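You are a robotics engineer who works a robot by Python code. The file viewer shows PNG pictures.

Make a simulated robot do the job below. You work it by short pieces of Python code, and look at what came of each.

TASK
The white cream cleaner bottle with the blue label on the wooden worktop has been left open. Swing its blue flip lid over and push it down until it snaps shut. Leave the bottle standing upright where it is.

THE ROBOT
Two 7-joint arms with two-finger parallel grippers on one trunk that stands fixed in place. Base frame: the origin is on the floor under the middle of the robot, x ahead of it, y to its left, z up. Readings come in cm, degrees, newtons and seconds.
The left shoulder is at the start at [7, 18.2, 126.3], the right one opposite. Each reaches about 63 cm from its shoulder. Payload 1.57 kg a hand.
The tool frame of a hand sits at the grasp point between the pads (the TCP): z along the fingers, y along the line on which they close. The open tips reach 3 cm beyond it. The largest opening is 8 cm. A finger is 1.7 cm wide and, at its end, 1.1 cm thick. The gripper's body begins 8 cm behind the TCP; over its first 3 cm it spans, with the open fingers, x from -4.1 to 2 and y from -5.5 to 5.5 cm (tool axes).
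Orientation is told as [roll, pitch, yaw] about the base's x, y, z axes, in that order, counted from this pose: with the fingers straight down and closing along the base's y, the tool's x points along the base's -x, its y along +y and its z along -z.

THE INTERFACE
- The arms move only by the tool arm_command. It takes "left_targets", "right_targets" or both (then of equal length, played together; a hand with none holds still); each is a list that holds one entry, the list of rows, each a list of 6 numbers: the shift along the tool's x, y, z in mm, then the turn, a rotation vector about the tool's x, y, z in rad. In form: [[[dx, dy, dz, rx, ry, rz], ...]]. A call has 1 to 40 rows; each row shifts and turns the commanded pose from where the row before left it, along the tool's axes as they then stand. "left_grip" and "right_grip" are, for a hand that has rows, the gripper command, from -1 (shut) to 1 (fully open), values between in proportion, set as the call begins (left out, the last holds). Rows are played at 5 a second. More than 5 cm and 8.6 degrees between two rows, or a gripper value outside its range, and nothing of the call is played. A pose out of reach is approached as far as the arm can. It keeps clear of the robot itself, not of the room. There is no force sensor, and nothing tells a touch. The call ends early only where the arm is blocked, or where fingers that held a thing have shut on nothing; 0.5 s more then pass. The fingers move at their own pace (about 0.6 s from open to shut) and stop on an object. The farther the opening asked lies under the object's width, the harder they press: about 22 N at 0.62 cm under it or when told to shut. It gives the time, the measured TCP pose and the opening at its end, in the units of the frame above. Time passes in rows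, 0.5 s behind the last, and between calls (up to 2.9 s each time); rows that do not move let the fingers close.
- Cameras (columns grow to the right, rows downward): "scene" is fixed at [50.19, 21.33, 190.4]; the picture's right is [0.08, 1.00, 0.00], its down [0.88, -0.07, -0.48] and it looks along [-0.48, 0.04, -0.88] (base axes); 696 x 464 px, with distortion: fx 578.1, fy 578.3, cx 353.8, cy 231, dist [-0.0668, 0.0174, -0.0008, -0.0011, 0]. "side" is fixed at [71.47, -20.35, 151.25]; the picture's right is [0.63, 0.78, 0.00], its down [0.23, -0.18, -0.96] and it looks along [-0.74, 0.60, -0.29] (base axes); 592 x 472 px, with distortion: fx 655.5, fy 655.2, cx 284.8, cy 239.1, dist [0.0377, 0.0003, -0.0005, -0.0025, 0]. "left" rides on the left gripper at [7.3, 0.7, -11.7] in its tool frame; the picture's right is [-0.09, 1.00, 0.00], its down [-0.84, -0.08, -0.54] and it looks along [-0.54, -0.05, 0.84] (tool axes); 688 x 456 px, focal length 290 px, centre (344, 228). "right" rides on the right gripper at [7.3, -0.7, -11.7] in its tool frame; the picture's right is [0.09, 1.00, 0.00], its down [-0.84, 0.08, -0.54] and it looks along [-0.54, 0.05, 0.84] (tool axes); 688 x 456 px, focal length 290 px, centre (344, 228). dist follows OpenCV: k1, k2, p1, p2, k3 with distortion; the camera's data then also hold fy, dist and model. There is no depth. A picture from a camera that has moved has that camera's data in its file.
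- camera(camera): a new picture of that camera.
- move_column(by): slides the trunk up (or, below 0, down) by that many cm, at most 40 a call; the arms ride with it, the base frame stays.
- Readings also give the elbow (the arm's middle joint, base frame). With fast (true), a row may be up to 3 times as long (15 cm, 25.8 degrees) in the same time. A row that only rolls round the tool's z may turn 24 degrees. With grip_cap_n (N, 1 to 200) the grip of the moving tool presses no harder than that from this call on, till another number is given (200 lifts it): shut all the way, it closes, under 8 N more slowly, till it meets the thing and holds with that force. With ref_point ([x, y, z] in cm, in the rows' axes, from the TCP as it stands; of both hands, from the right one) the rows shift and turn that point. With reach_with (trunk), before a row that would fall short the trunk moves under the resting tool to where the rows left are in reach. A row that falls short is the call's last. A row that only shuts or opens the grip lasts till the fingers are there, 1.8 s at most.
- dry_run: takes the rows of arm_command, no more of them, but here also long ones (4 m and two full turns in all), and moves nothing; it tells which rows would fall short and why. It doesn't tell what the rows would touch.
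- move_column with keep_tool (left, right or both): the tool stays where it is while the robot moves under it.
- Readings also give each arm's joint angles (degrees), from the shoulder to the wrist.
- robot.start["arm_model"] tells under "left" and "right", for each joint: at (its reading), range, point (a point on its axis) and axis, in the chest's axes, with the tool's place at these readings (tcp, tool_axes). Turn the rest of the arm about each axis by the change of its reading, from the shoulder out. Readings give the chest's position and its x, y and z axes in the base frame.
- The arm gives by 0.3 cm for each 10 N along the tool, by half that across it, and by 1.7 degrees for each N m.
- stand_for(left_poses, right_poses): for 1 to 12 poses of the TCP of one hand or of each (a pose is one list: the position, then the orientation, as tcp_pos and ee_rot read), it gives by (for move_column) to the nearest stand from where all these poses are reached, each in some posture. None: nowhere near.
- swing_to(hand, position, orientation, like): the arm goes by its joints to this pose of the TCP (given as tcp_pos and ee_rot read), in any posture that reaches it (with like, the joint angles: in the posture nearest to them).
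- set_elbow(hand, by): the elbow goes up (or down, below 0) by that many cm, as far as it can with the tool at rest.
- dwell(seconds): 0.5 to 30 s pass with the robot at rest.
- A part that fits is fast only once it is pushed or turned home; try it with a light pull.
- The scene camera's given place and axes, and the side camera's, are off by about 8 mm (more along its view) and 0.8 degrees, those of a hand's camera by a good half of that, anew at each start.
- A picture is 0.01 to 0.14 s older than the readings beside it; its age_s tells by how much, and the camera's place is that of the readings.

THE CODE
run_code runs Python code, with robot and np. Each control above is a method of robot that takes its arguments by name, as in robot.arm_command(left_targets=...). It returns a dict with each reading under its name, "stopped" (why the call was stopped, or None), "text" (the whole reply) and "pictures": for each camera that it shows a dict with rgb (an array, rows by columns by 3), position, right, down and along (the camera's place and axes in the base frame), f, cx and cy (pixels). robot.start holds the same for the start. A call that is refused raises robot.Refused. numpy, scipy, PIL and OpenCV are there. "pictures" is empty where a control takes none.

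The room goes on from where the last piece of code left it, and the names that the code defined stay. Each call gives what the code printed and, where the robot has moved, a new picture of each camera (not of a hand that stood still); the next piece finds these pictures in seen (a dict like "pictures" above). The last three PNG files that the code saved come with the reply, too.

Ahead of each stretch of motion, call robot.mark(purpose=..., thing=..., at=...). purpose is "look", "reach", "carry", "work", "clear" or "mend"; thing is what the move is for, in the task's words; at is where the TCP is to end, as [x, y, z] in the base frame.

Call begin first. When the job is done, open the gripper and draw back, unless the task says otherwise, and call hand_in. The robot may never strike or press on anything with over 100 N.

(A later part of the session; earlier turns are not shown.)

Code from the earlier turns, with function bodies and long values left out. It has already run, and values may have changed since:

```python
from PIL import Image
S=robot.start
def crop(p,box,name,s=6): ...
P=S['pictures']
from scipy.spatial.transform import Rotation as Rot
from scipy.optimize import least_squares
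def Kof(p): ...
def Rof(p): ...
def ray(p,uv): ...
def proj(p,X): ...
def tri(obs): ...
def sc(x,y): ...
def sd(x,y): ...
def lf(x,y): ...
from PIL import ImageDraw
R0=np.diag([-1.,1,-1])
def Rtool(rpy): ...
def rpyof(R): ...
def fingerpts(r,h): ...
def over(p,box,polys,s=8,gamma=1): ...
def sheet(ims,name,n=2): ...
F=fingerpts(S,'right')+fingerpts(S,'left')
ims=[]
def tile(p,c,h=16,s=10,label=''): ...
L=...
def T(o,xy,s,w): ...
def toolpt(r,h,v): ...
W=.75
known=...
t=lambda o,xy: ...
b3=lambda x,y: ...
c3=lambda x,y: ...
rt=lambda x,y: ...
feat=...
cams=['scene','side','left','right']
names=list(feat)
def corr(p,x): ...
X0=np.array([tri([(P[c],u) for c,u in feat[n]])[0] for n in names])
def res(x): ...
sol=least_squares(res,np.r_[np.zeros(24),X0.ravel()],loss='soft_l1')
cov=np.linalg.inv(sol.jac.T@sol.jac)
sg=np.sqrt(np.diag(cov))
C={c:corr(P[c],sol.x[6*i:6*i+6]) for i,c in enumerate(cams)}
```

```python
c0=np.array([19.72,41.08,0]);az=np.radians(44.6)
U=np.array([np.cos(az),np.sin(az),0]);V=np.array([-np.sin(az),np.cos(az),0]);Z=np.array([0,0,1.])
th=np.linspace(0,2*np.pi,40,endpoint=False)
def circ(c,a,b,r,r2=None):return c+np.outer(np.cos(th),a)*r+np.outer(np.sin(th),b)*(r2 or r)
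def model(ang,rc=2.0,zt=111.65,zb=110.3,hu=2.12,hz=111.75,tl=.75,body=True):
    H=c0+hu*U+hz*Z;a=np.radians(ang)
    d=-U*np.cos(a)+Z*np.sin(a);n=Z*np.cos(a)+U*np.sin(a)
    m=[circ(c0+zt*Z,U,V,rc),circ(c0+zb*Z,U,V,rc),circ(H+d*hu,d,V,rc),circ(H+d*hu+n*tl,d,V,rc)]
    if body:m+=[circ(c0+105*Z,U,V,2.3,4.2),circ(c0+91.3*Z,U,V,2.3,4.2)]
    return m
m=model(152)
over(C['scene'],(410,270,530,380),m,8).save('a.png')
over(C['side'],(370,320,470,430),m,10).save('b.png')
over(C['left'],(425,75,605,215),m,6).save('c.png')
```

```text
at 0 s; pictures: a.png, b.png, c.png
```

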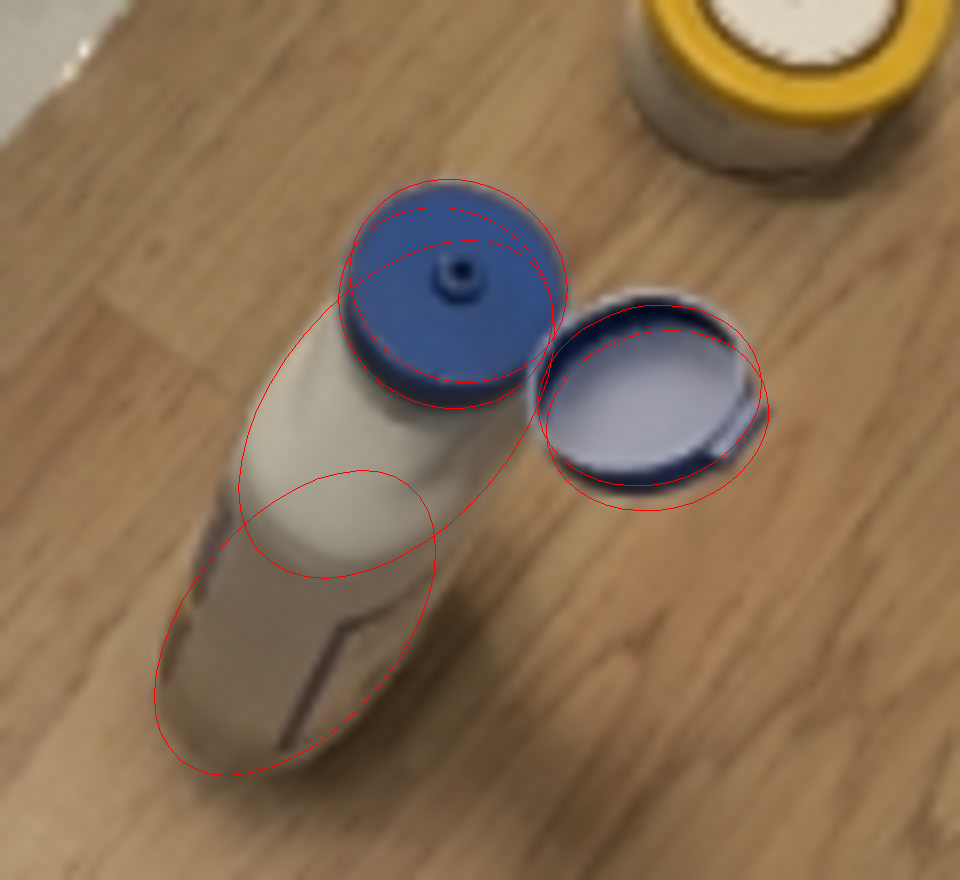

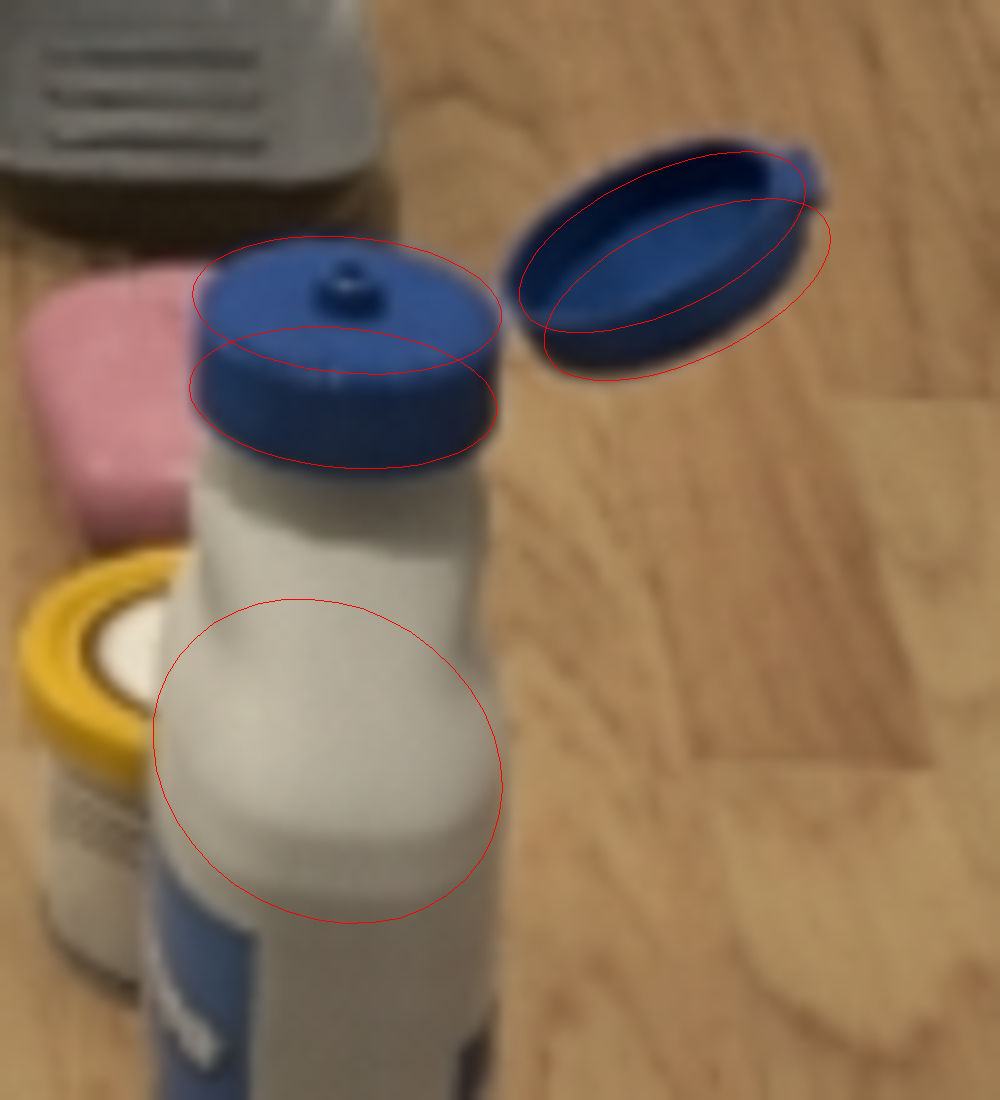

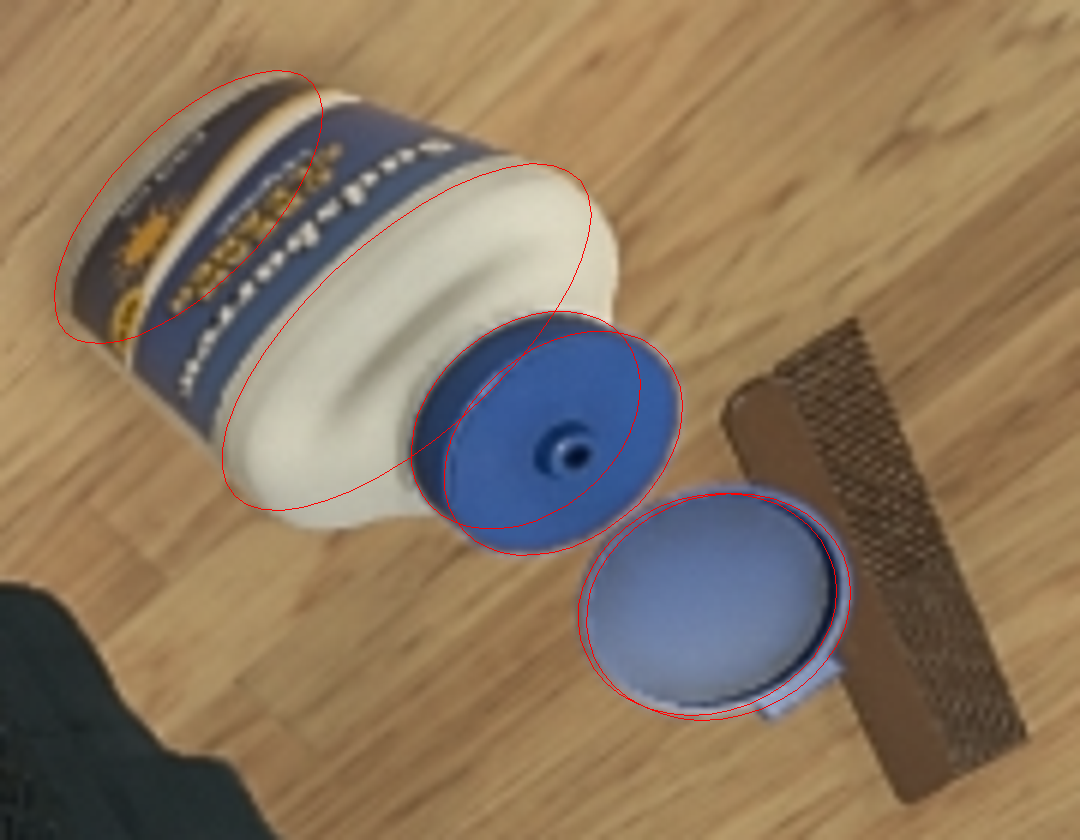

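```python
from scipy.spatial.transform import Slerp
HU,HZ,TL,LL=2.08,111.68,.8,4.03
def lidax(a):
    a=np.radians(a);return -U*np.cos(a)+Z*np.sin(a), Z*np.cos(a)+U*np.sin(a)
def Rt(t):
    t=np.radians(t);z=-Z*np.cos(t)-U*np.sin(t);return np.array([np.cross(V,z),V,z]).T
def pose_edge(E,t):
    R=Rt(t);return E-R@np.array([.78,0,3]),R
def lidpose(a):
    H=c0+HU*U+HZ*Z;d,n=lidax(a)
    t=np.interp(a,[20,100,150],[0,10,15])
    if a>100:
        E=H+LL*d+TL*n+Rt(t)[:,2]*np.interp(a,[100,150],[.6,1.5])
    else:
        E=H+np.interp(a,[0,100],[3.2,LL-.6])*d+TL*n
    return pose_edge(E,t)
def rows(p0,poses):
    out=[];p,R=p0
    for q,Q in poses:
        out.append(list(R.T@(q-p)*10)+list(Rot.from_matrix(R.T@Q).as_rotvec()));p,R=q,Q
    return [[[float(v) for v in r] for r in out]]
def cur(r):return np.array(r['left_tcp_pos'],float),Rtool(r['left_ee_rot'])
def uvz(p):return np.array([(p-c0)@U,(p-c0)@V,p[2]])
p0=cur(S)
pc,Rc=lidpose(150);pre=(pc+.8*U,Rc)
B=[p0[0],p0[0]+np.array([5,9,0]),pre[0]+U*2.5-V*3+Z*8,pre[0]]
sl=Slerp([0,1],Rot.from_matrix([p0[1],Rc]))
app=[]
N=14
for k in range(1,N+1):
    x=k/N;s=x*x*(3-2*x)
    q=(1-s)**3*B[0]+3*s*(1-s)**2*B[1]+3*s*s*(1-s)*B[2]+s**3*B[3]
    app.append((q,sl(s).as_matrix()))
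cloud=np.vstack(model(150,1.95,111.6,110.25,HU,HZ,TL,False))
for q,Q in app:
    l=(cloud-q)@Q;dd=np.maximum(np.abs(l-[0,0,-2.5])-[.85,1.4,5.5],0)
    print(uvz(q+Q[:,2]*3),round(np.linalg.norm(dd,axis=1).min(),2))
rr=np.array(rows(p0,app)[0]);print(np.linalg.norm(rr[:,:3],axis=1).max(),np.degrees(np.linalg.norm(rr[:,3:],axis=1).max()))
sw=[lidpose(a) for a in range(150,-1,-10)]
for q,Q in sw:print(uvz(q+Q@[.78,0,3]),rpyof(Q))
print(robot.dry_run(left_targets=rows(p0,app+sw))['text'])
```

```text
[-14.94 -10.12 126.15] 20.57
[-13.71  -9.74 126.09] 19.67
[-11.74  -9.13 125.87] 18.23
[ -9.12  -8.33 125.39] 16.34
[ -6.02  -7.35 124.54] 14.21
[ -2.7   -6.25 123.31] 12.14
[  0.52  -5.08 121.73] 9.18
[  3.33  -3.93 119.87] 6.46
[  5.46  -2.84 117.87] 4.28
[  6.79  -1.87 115.9 ] 2.46
[  7.38  -1.08 114.11] 1.23
[  7.43  -0.49 112.66] 0.67
[  7.24  -0.13 111.7 ] 0.72
[  7.14   0.   111.35] 0.7
38.51257371857946 4.996219757088871
[  5.58   0.   111.55] [ 0.  15.  44.6]
[  5.36   0.   112.38] [ 0.  14.  44.6]
[  5.03   0.   113.14] [ 0.  13.  44.6]
[  4.59   0.   113.83] [ 0.  12.  44.6]
[  4.06   0.   114.43] [-0.  11.  44.6]
[  3.46   0.   114.92] [-0.  10.  44.6]
[  2.88   0.   115.09] [ 0.    8.75 44.6 ]
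[  2.28   0.   115.15] [ 0.   7.5 44.6]
[  1.68   0.   115.11] [ 0.    6.25 44.6 ]
[  1.1    0.   114.97] [ 0.   5.  44.6]
[  0.56   0.   114.73] [ 0.    3.75 44.6 ]
[  0.07   0.   114.41] [ 0.   2.5 44.6]
[ -0.35   0.   114.01] [-0.    1.25 44.6 ]
[ -0.7    0.   113.54] [ 0.   0.  44.6]
[ -0.96   0.   113.03] [ 0.   0.  44.6]
[ -1.12   0.   112.48] [ 0.   0.  44.6]
every row is in reach
at 0 s; pictures: scene, side
```

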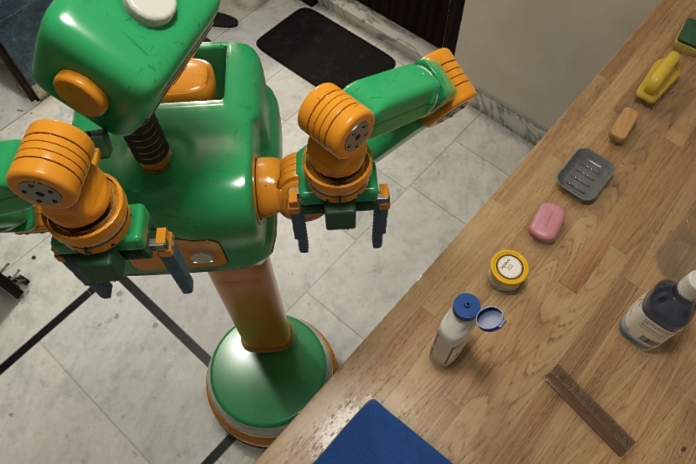

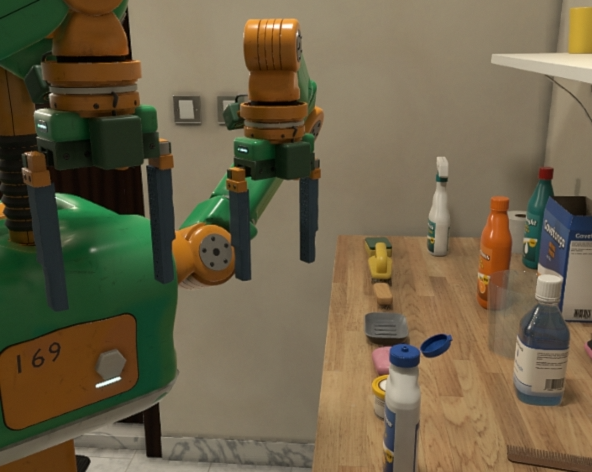

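```python
pre=(pc+1.0*U,Rc)
B=[p0[0],p0[0]+np.array([5,9,0]),pre[0]+U*3.2-V*3+Z*8,pre[0]]
app=[]
for k in range(1,N+1):
    x=k/N;s=x*x*(3-2*x)
    app.append(((1-s)**3*B[0]+3*s*(1-s)**2*B[1]+3*s*s*(1-s)*B[2]+s**3*B[3],sl(s).as_matrix()))
robot.mark(purpose='reach',thing='blue flip lid of the cream cleaner bottle',at=[float(v) for v in pre[0]])
r1=robot.arm_command(left_targets=rows(p0,app),left_grip=-1)
print(r1['text']);print(pre[0],rpyof(pre[1]))
```

```text
time_s: 3.9
left_tcp_pos: [25.66, 46.5, 114.17]
left_ee_rot: [0.1, 15.1, 44.4]
left_opening: 0.01
left_joint angles: [-24.8, 116.1, 3.7, 51.9, -54.0, 102.3, -167.3]
left_elbow: [13.04, 37.61, 134.07]
right_tcp_pos: [22.92, 0.74, 134.01]
right_ee_rot: [-0.1, 0.1, 0.0]
right_opening: 8.0
right_joint angles: [147.0, 1.5, -82.7, 65.7, -36.4, 115.3, -98.8]
right_elbow: [18.67, -16.68, 144.83]
left joints allow a turn about the tool's z of: [0.0, -360.0]
trunk travel left (down, up): [-90.0, 4.0]
chest position: [0.13, 0.36, 126.28]
chest axes: [[1.0, 0.0, -0.0016], [0.0, 1.0, -0.0024], [0.0016, 0.0024, 1.0]]
[ 25.5   46.78 114.25] [ 0.  15.  44.6]
at 4 s; pictures: scene, left, side
```

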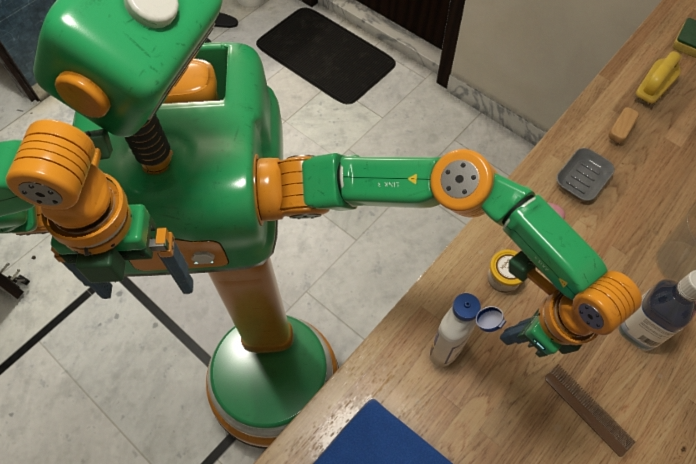

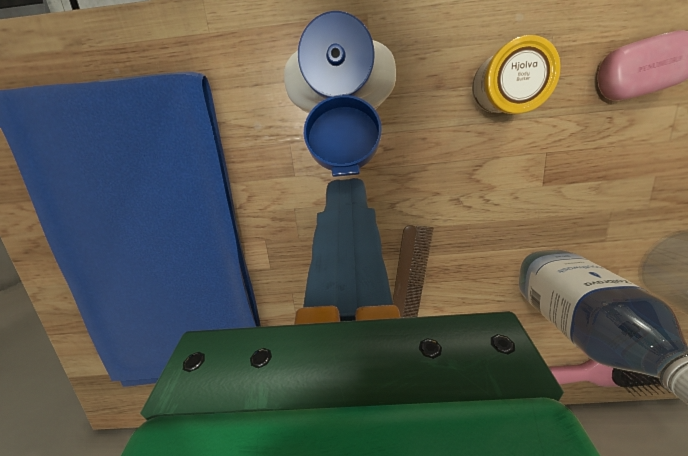

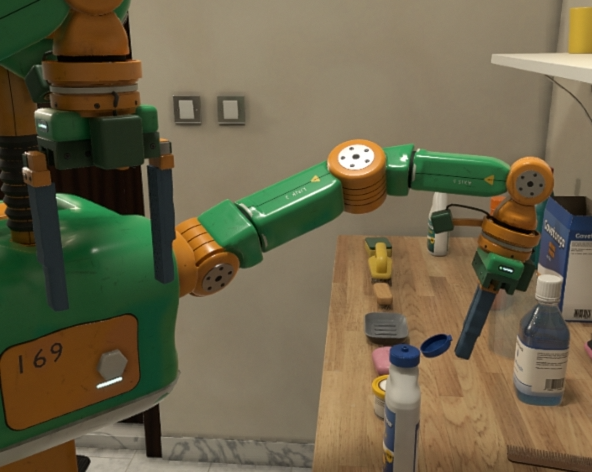

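```python
Rl0=Rtool(S['left_ee_rot']);camoff=Rl0.T@(C['left']['position']-np.array(S['left_tcp_pos']));camR=Rl0.T@Rof(C['left'])
def fix(pics,r):
    o={}
    for c in('scene','side'):
        if c in pics:o[c]=dict(C[c],rgb=pics[c]['rgb'])
    if 'left' in pics:
        p,R=cur(r);q=dict(pics['left']);q['position']=p+R@camoff;q['right'],q['down'],q['along']=(R@camR).T;o['left']=q
    return o
def show(r,a,ov=True):
    Q=fix(seen,r);m=(model(a,1.95,111.6,110.25,HU,HZ,TL,False)+fingerpts(r,'left')) if ov else []
    over(Q['scene'],(410,270,540,380),m,8).save('a.png')
    over(Q['side'],(365,300,485,420),m,9,.8).save('b.png')
    over(Q['left'],(240,0,450,280),m,4,.8).save('c.png');return Q
Q1=show(r1,150)
print(uvz(cur(r1)[0]),uvz(pre[0]))
print(robot.dry_run(left_targets=rows(cur(r1),sw))['text'])
```

```text
[  8.04  -0.31 114.17] [  8.11   0.   114.25]
every row is in reach
at 4 s; pictures: scene, side, a.png, b.png, c.png
```

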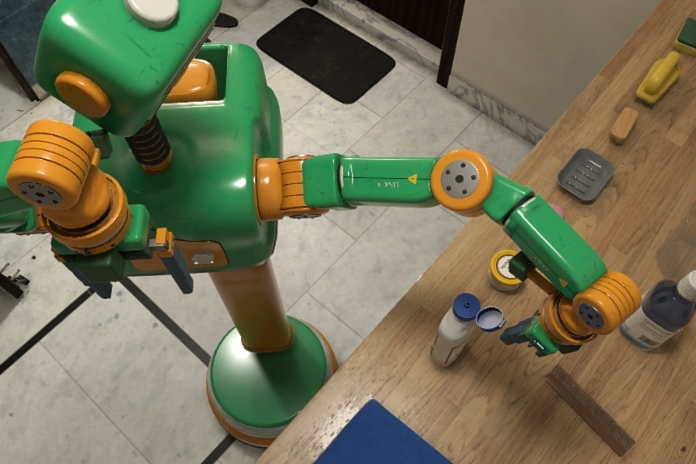

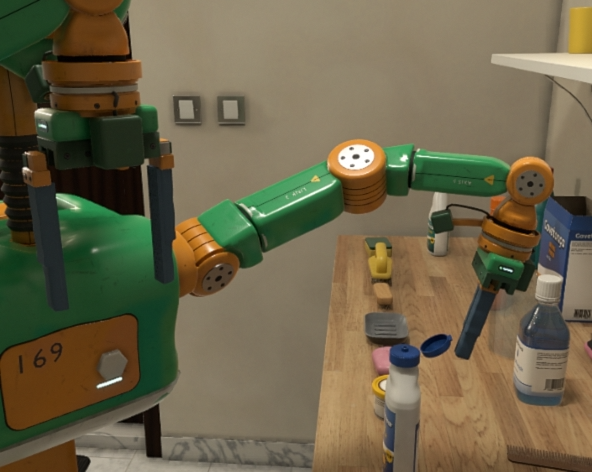

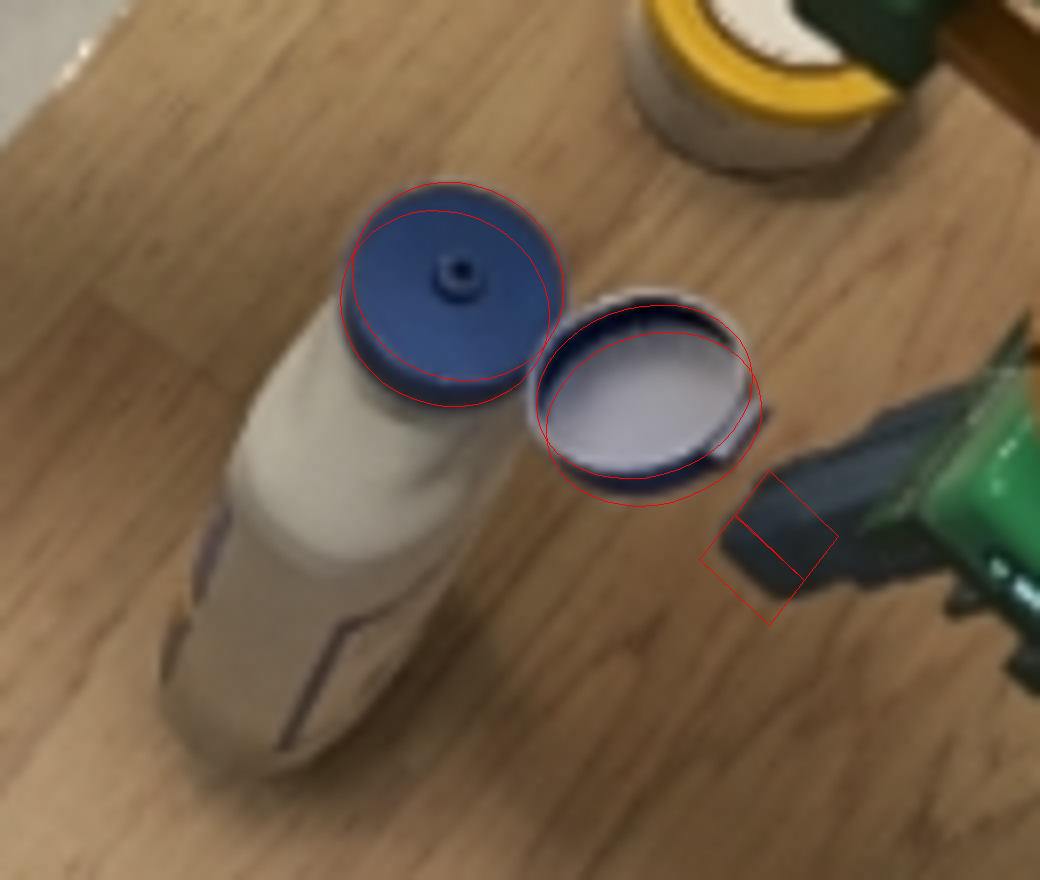

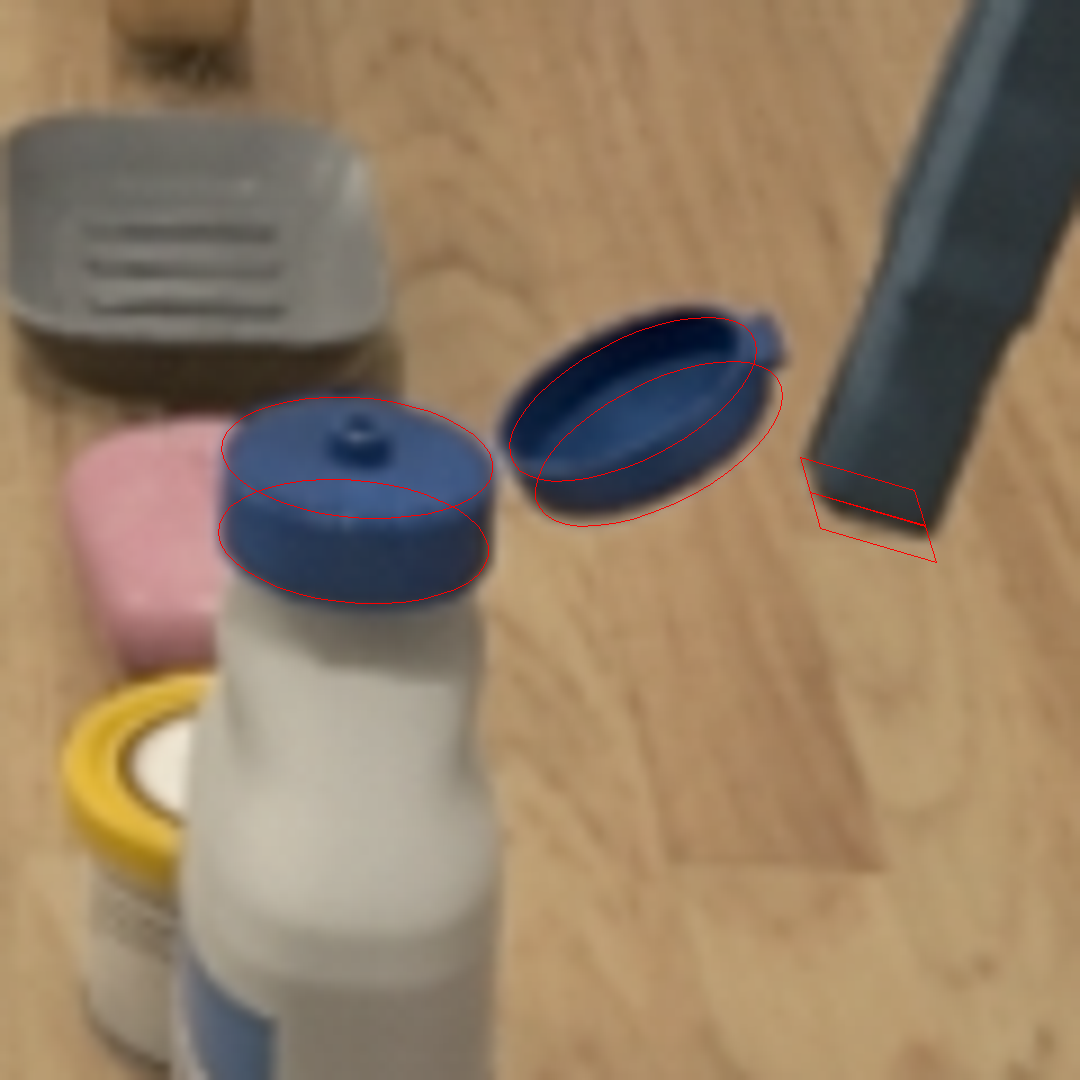

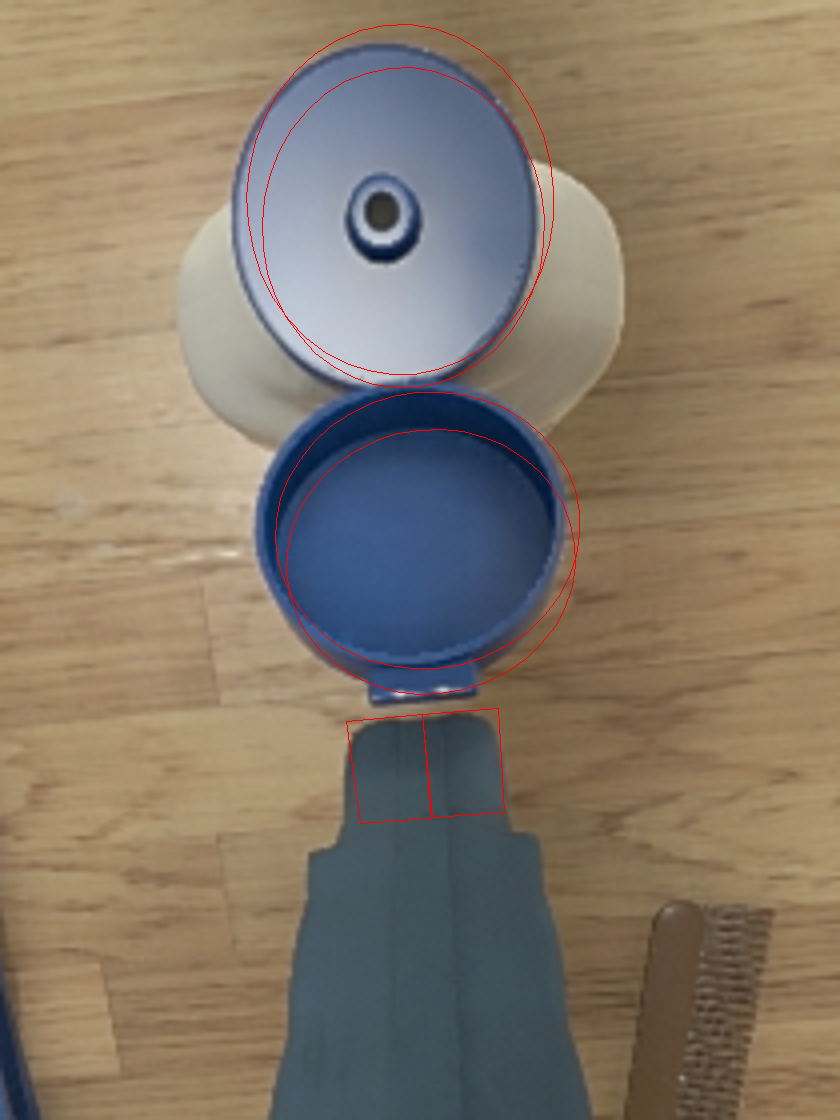

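```python
seg=[(lidpose(150)[0]+.25*U,Rc)]+[lidpose(a) for a in(142,133,124,115,106,98,92)]
robot.mark(purpose='work',thing='blue flip lid: swing it over',at=[float(v) for v in seg[-1][0]])
r2=robot.arm_command(left_targets=rows(pre,seg));last=seg[-1]
print(r2['text']);print(uvz(cur(r2)[0]),uvz(last[0]))
def fresh():
    global seen
    seen={c:robot.camera(camera=c)['pictures'][c] for c in('scene','side','left')}
fresh();Q2=show(r2,92)
```

```text
time_s: 6.5
left_tcp_pos: [22.73, 43.96, 117.82]
left_ee_rot: [0.0, 9.1, 44.6]
left_opening: 0.01
left_joint angles: [16.7, 116.5, -16.9, 79.4, -61.1, 103.8, -151.8]
left_elbow: [6.4, 38.02, 135.72]
right_tcp_pos: [22.91, 0.73, 134.01]
right_ee_rot: [-0.1, 0.1, 0.0]
right_opening: 8.0
right_joint angles: [147.0, 1.5, -82.7, 65.6, -36.5, 115.3, -98.9]
right_elbow: [18.67, -16.68, 144.83]
left joints allow a turn about the tool's z of: [20.0, -350.0]
trunk travel left (down, up): [-90.0, 4.0]
chest position: [0.09, 0.33, 126.28]
chest axes: [[1.0, 0.0, -0.0012], [0.0, 1.0, -0.0022], [0.0012, 0.0022, 1.0]]
[  4.17  -0.06 117.82] [  4.24   0.   117.9 ]
at 7 s; pictures: scene, left, side, a.png, b.png, c.png
```

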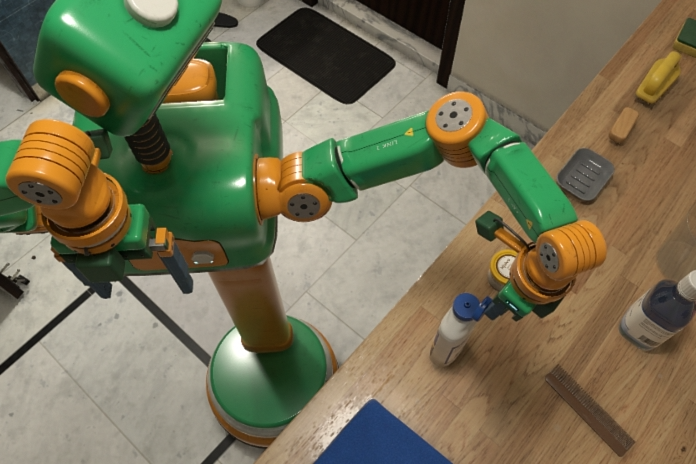

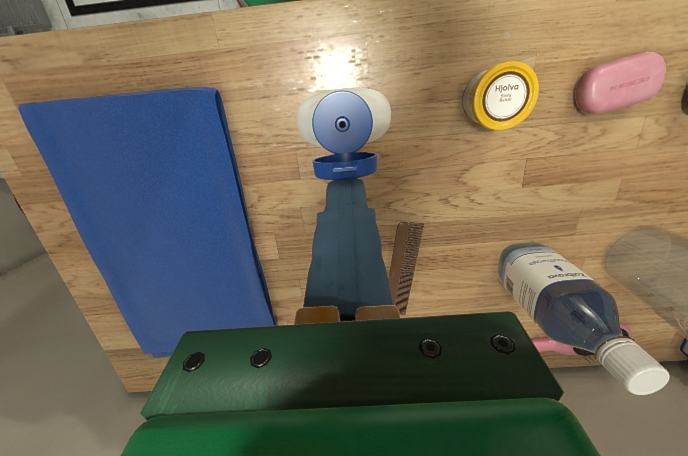

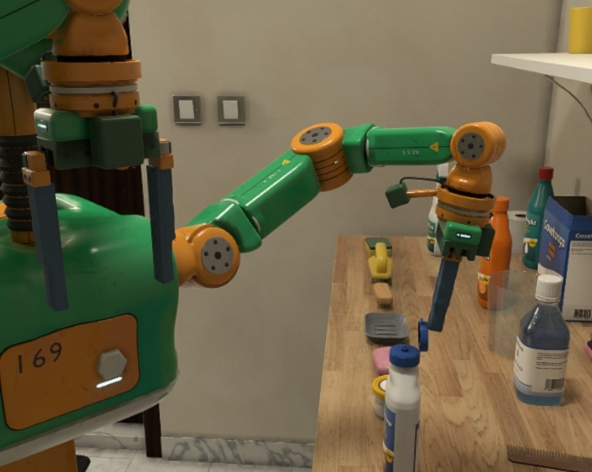

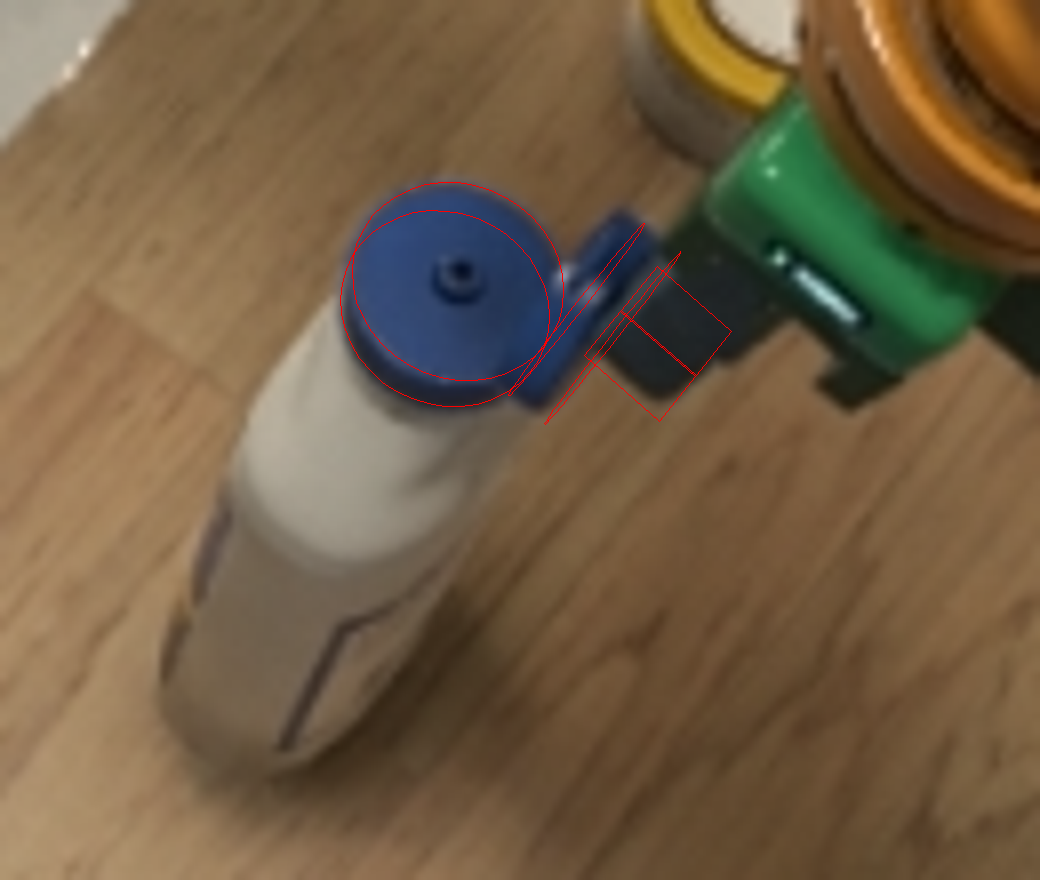

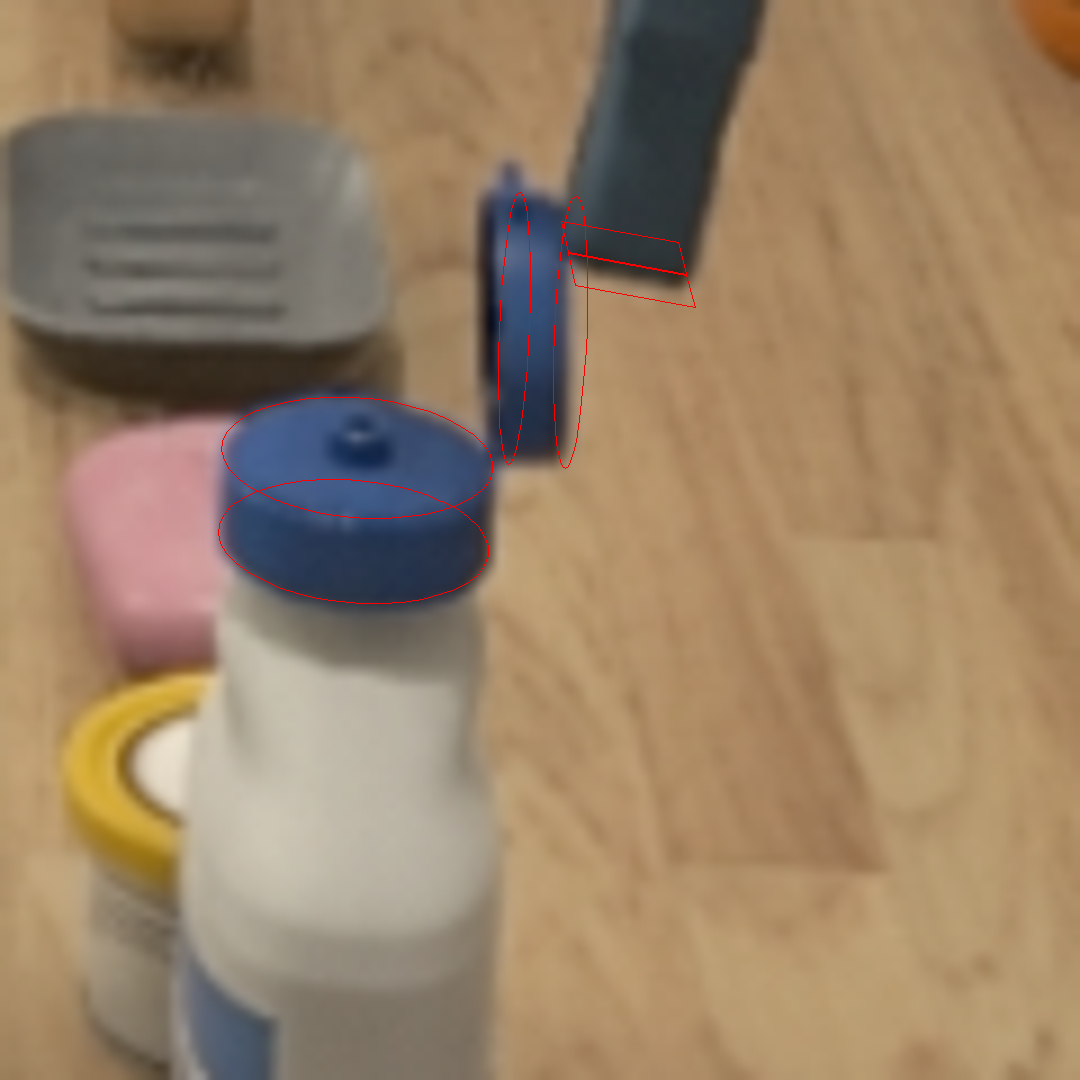

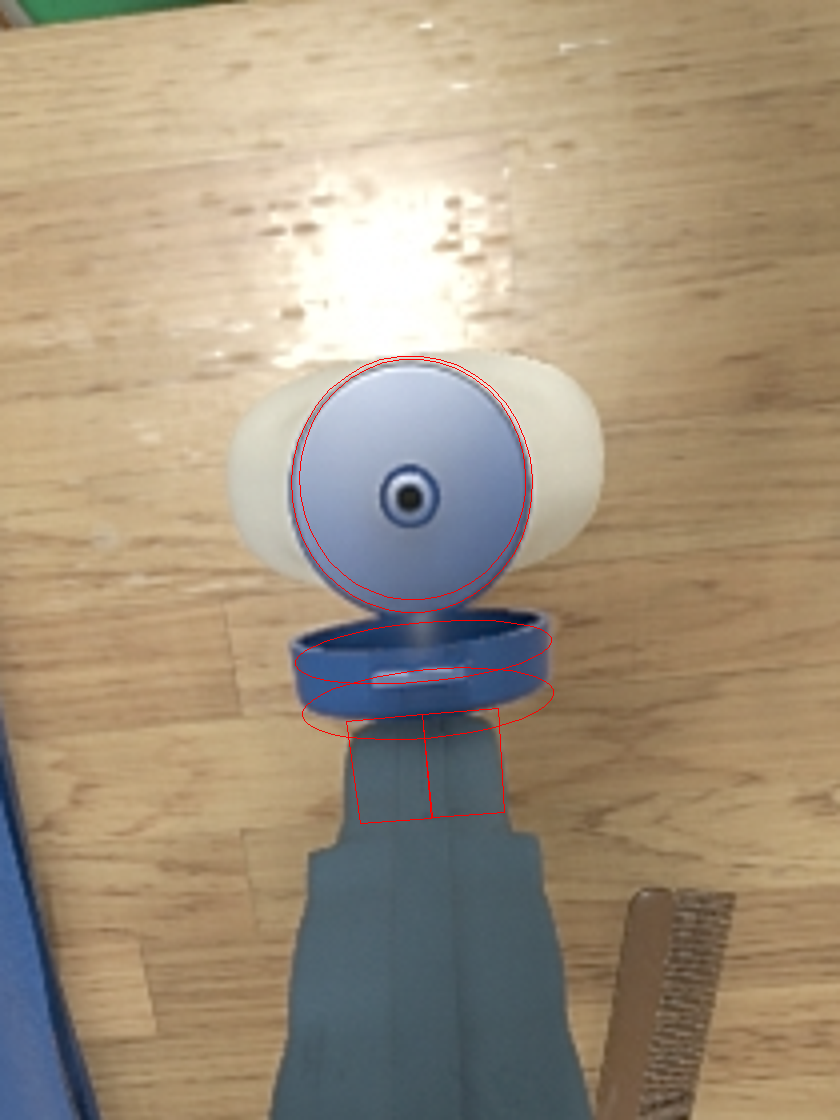

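```python
end=lidpose(0)
seg=[lidpose(a) for a in(84,74,63,52,41,30,20,11)]
e0=end[0]+.1*U
seg+=[(e0+.25*Z,end[1]),(e0,end[1]),(e0-.2*Z,end[1])]
robot.mark(purpose='work',thing='blue flip lid: swing it over and push it down',at=[float(v) for v in seg[-1][0]])
r3=robot.arm_command(left_targets=rows(last,seg));last=seg[-1]
print(r3['text']);print(uvz(cur(r3)[0]),uvz(last[0]))
fresh();Q3=show(r3,0)
```

```text
time_s: 9.0
left_tcp_pos: [19.39, 40.53, 115.51]
left_ee_rot: [-0.2, -0.2, 44.6]
left_opening: 0.01
left_joint angles: [45.2, 128.0, -43.0, 111.2, -62.9, 88.3, -141.5]
left_elbow: [-0.35, 36.57, 136.27]
right_tcp_pos: [22.81, 0.68, 134.12]
right_ee_rot: [0.0, 0.1, 0.0]
right_opening: 8.0
right_joint angles: [146.9, 1.4, -82.7, 65.5, -36.5, 115.3, -99.0]
right_elbow: [18.53, -16.38, 144.88]
left joints allow a turn about the tool's z of: [30.0, -330.0]
trunk travel left (down, up): [-90.0, 4.0]
chest position: [-0.09, 0.2, 126.33]
chest axes: [[1.0, 0.0, -0.0005], [0.0, 1.0, -0.0011], [0.0005, 0.0011, 1.0]]
[ -0.62  -0.16 115.51] [ -0.24  -0.   115.28]
at 9 s; pictures: scene, left, side, a.png, b.png, c.png
```

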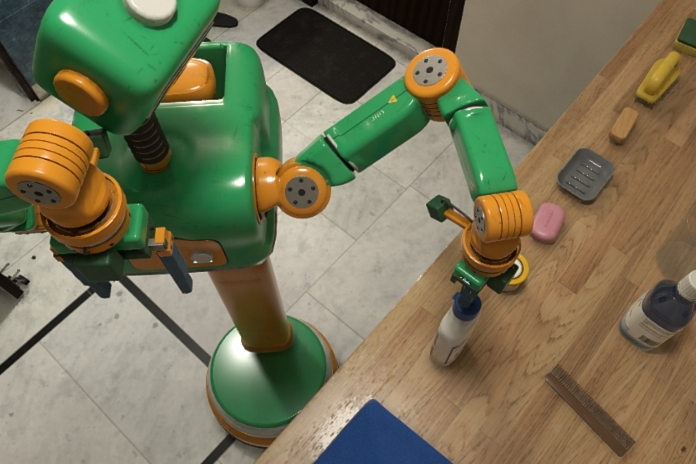

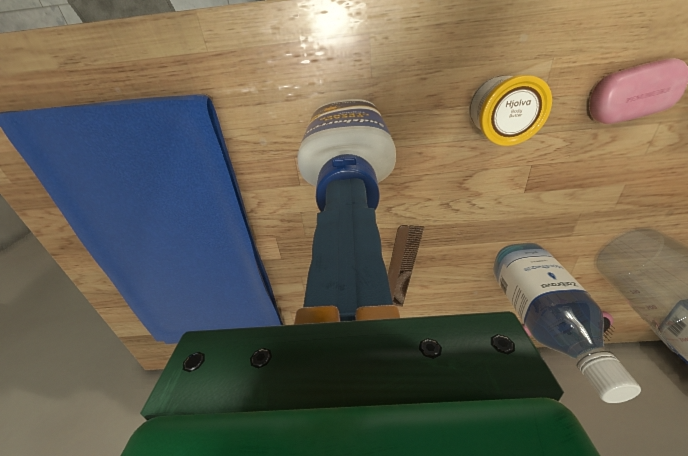

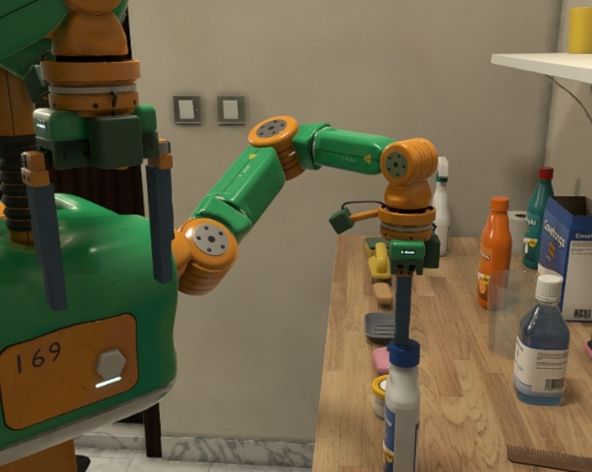

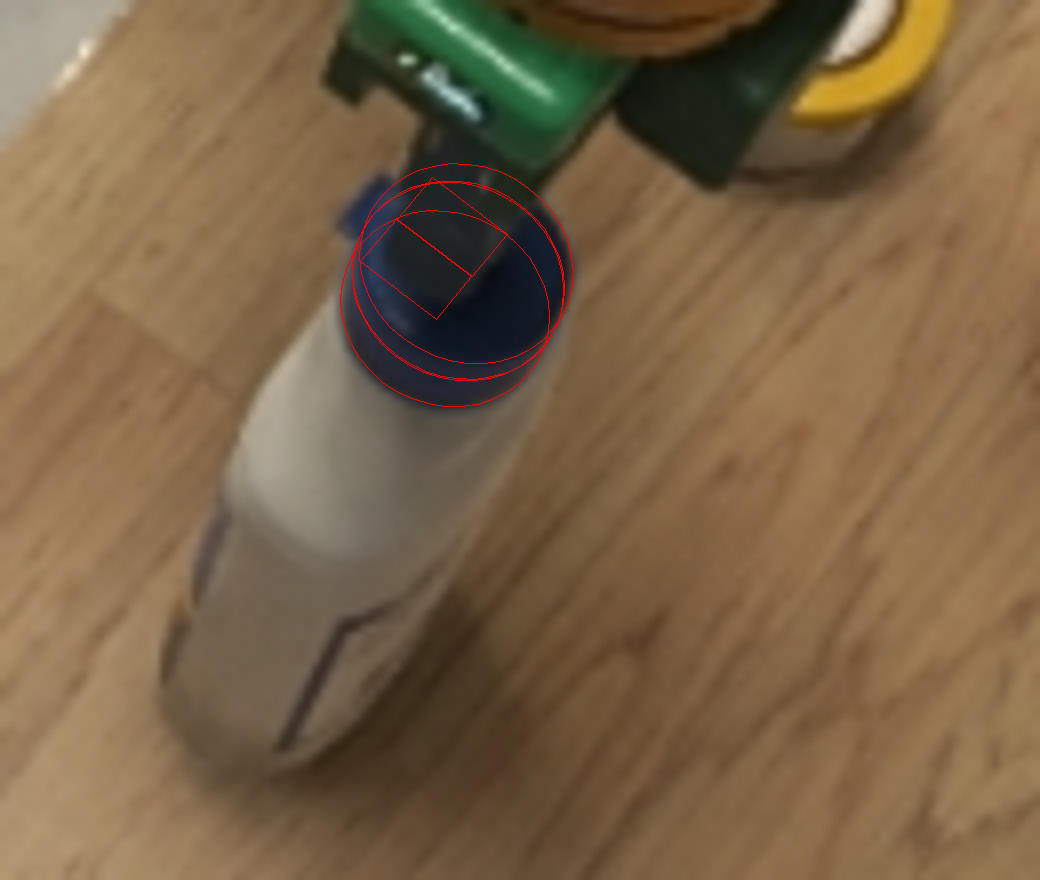

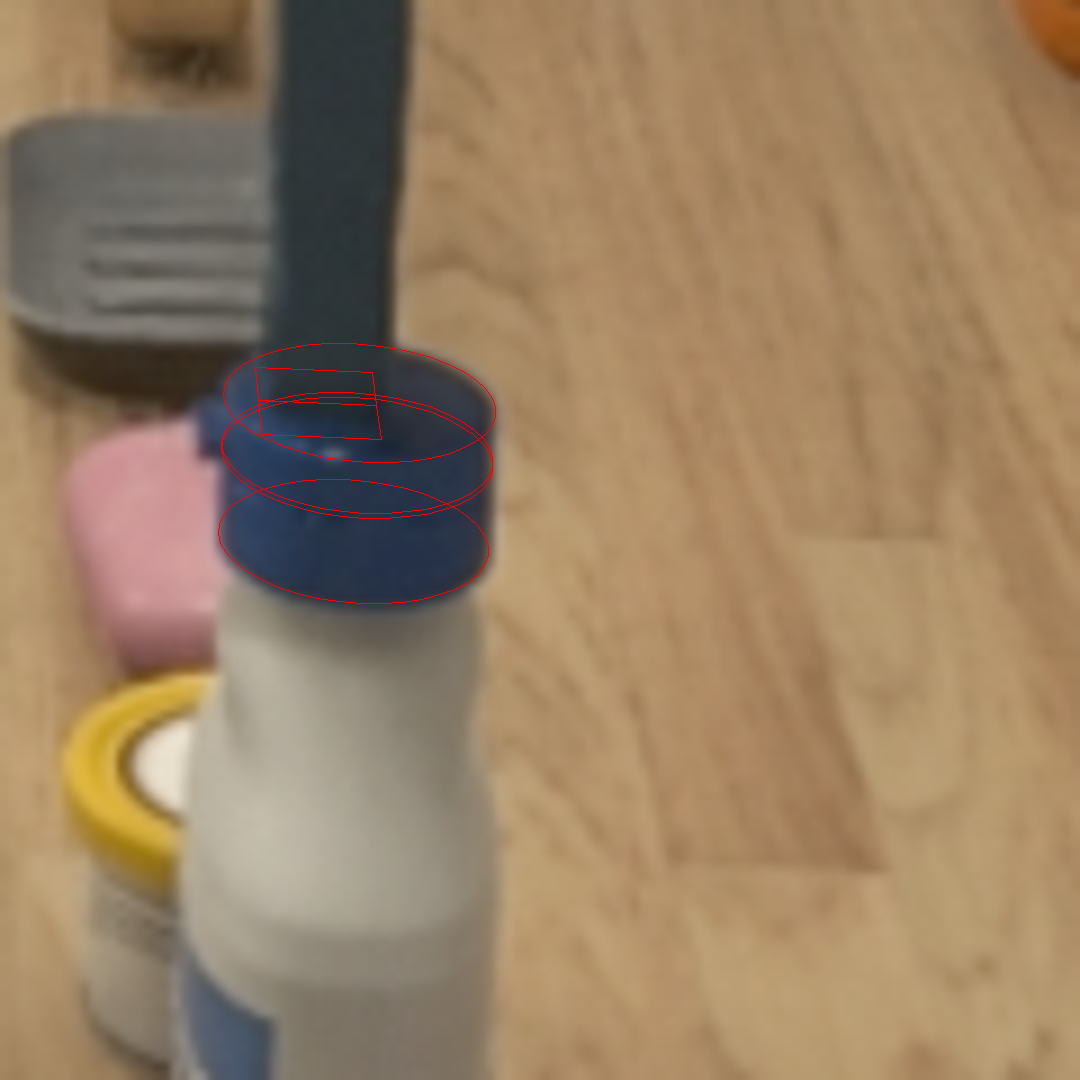

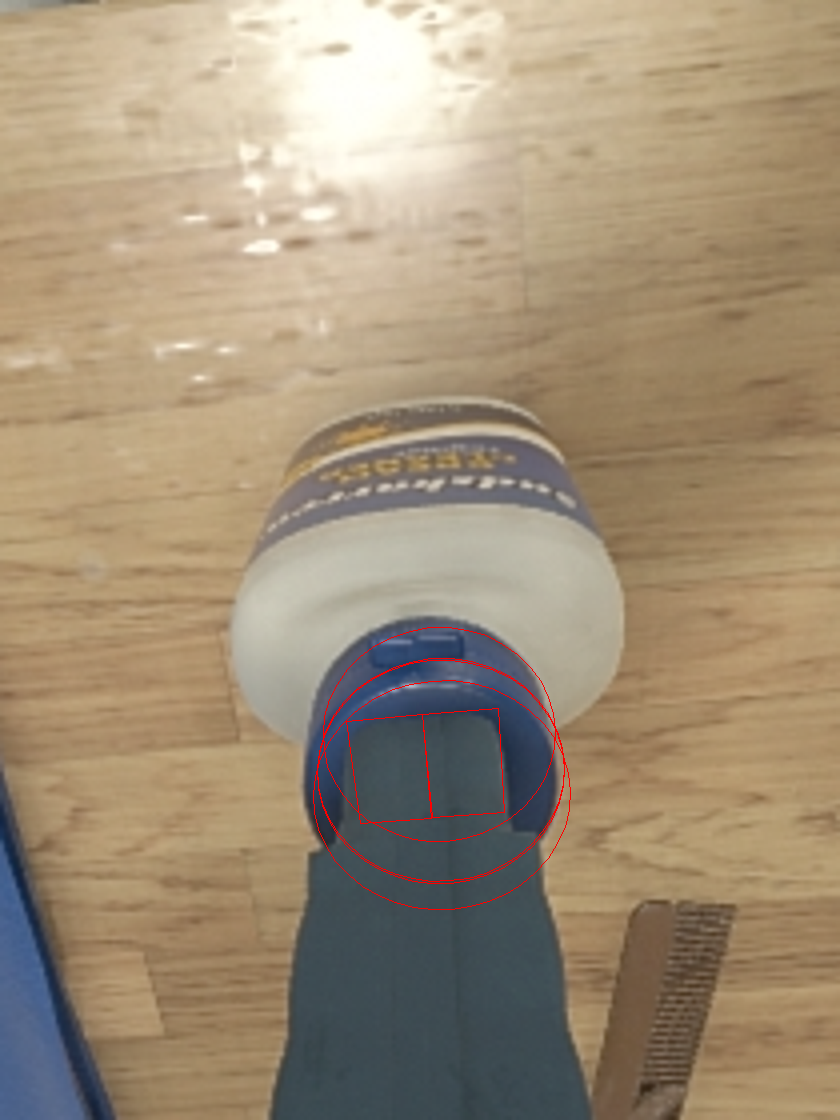

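```python
seg=[(last[0]+f*(-.6*Z+.12*U),last[1]) for f in(.35,.7,1)]
robot.mark(purpose='work',thing='blue flip lid: push it down until it snaps shut',at=[float(v) for v in seg[-1][0]])
r4=robot.arm_command(left_targets=rows(last,seg));last=seg[-1]
print(r4['text']);print(uvz(cur(r4)[0]),uvz(last[0]))
fresh();Q4=fix(seen,r4)
sheet([over(q['side'],(380,328,430,378),[],13,.55) for q in(Q3,Q4)],'a.png')
sheet([over(q['left'],(305,140,390,225),[],8,.6) for q in(Q3,Q4)],'b.png')
sheet([over(q['scene'],(425,280,495,375),[],8,.6) for q in(Q3,Q4)],'c.png')
```

```text
time_s: 9.9
left_tcp_pos: [19.37, 40.48, 115.48]
left_ee_rot: [-0.1, -0.3, 44.7]
left_opening: 0.01
left_joint angles: [45.3, 127.8, -43.5, 111.1, -63.3, 87.9, -141.6]
left_elbow: [-0.33, 36.16, 136.11]
right_tcp_pos: [22.52, 0.46, 134.07]
right_ee_rot: [0.0, 0.0, 0.0]
right_opening: 8.0
right_joint angles: [146.9, 1.1, -82.8, 65.3, -36.6, 115.2, -98.9]
right_elbow: [18.65, -16.53, 144.73]
left joints allow a turn about the tool's z of: [30.0, -330.0]
trunk travel left (down, up): [-90.0, 4.0]
chest position: [-0.15, -0.14, 126.38]
chest axes: [[1.0, 0.0001, 0.0009], [-0.0001, 1.0, 0.0013], [-0.0009, -0.0013, 1.0]]
[ -0.67  -0.18 115.48] [ -0.12  -0.   114.68]
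at 10 s; pictures: scene, side, a.png, b.png, c.png
```

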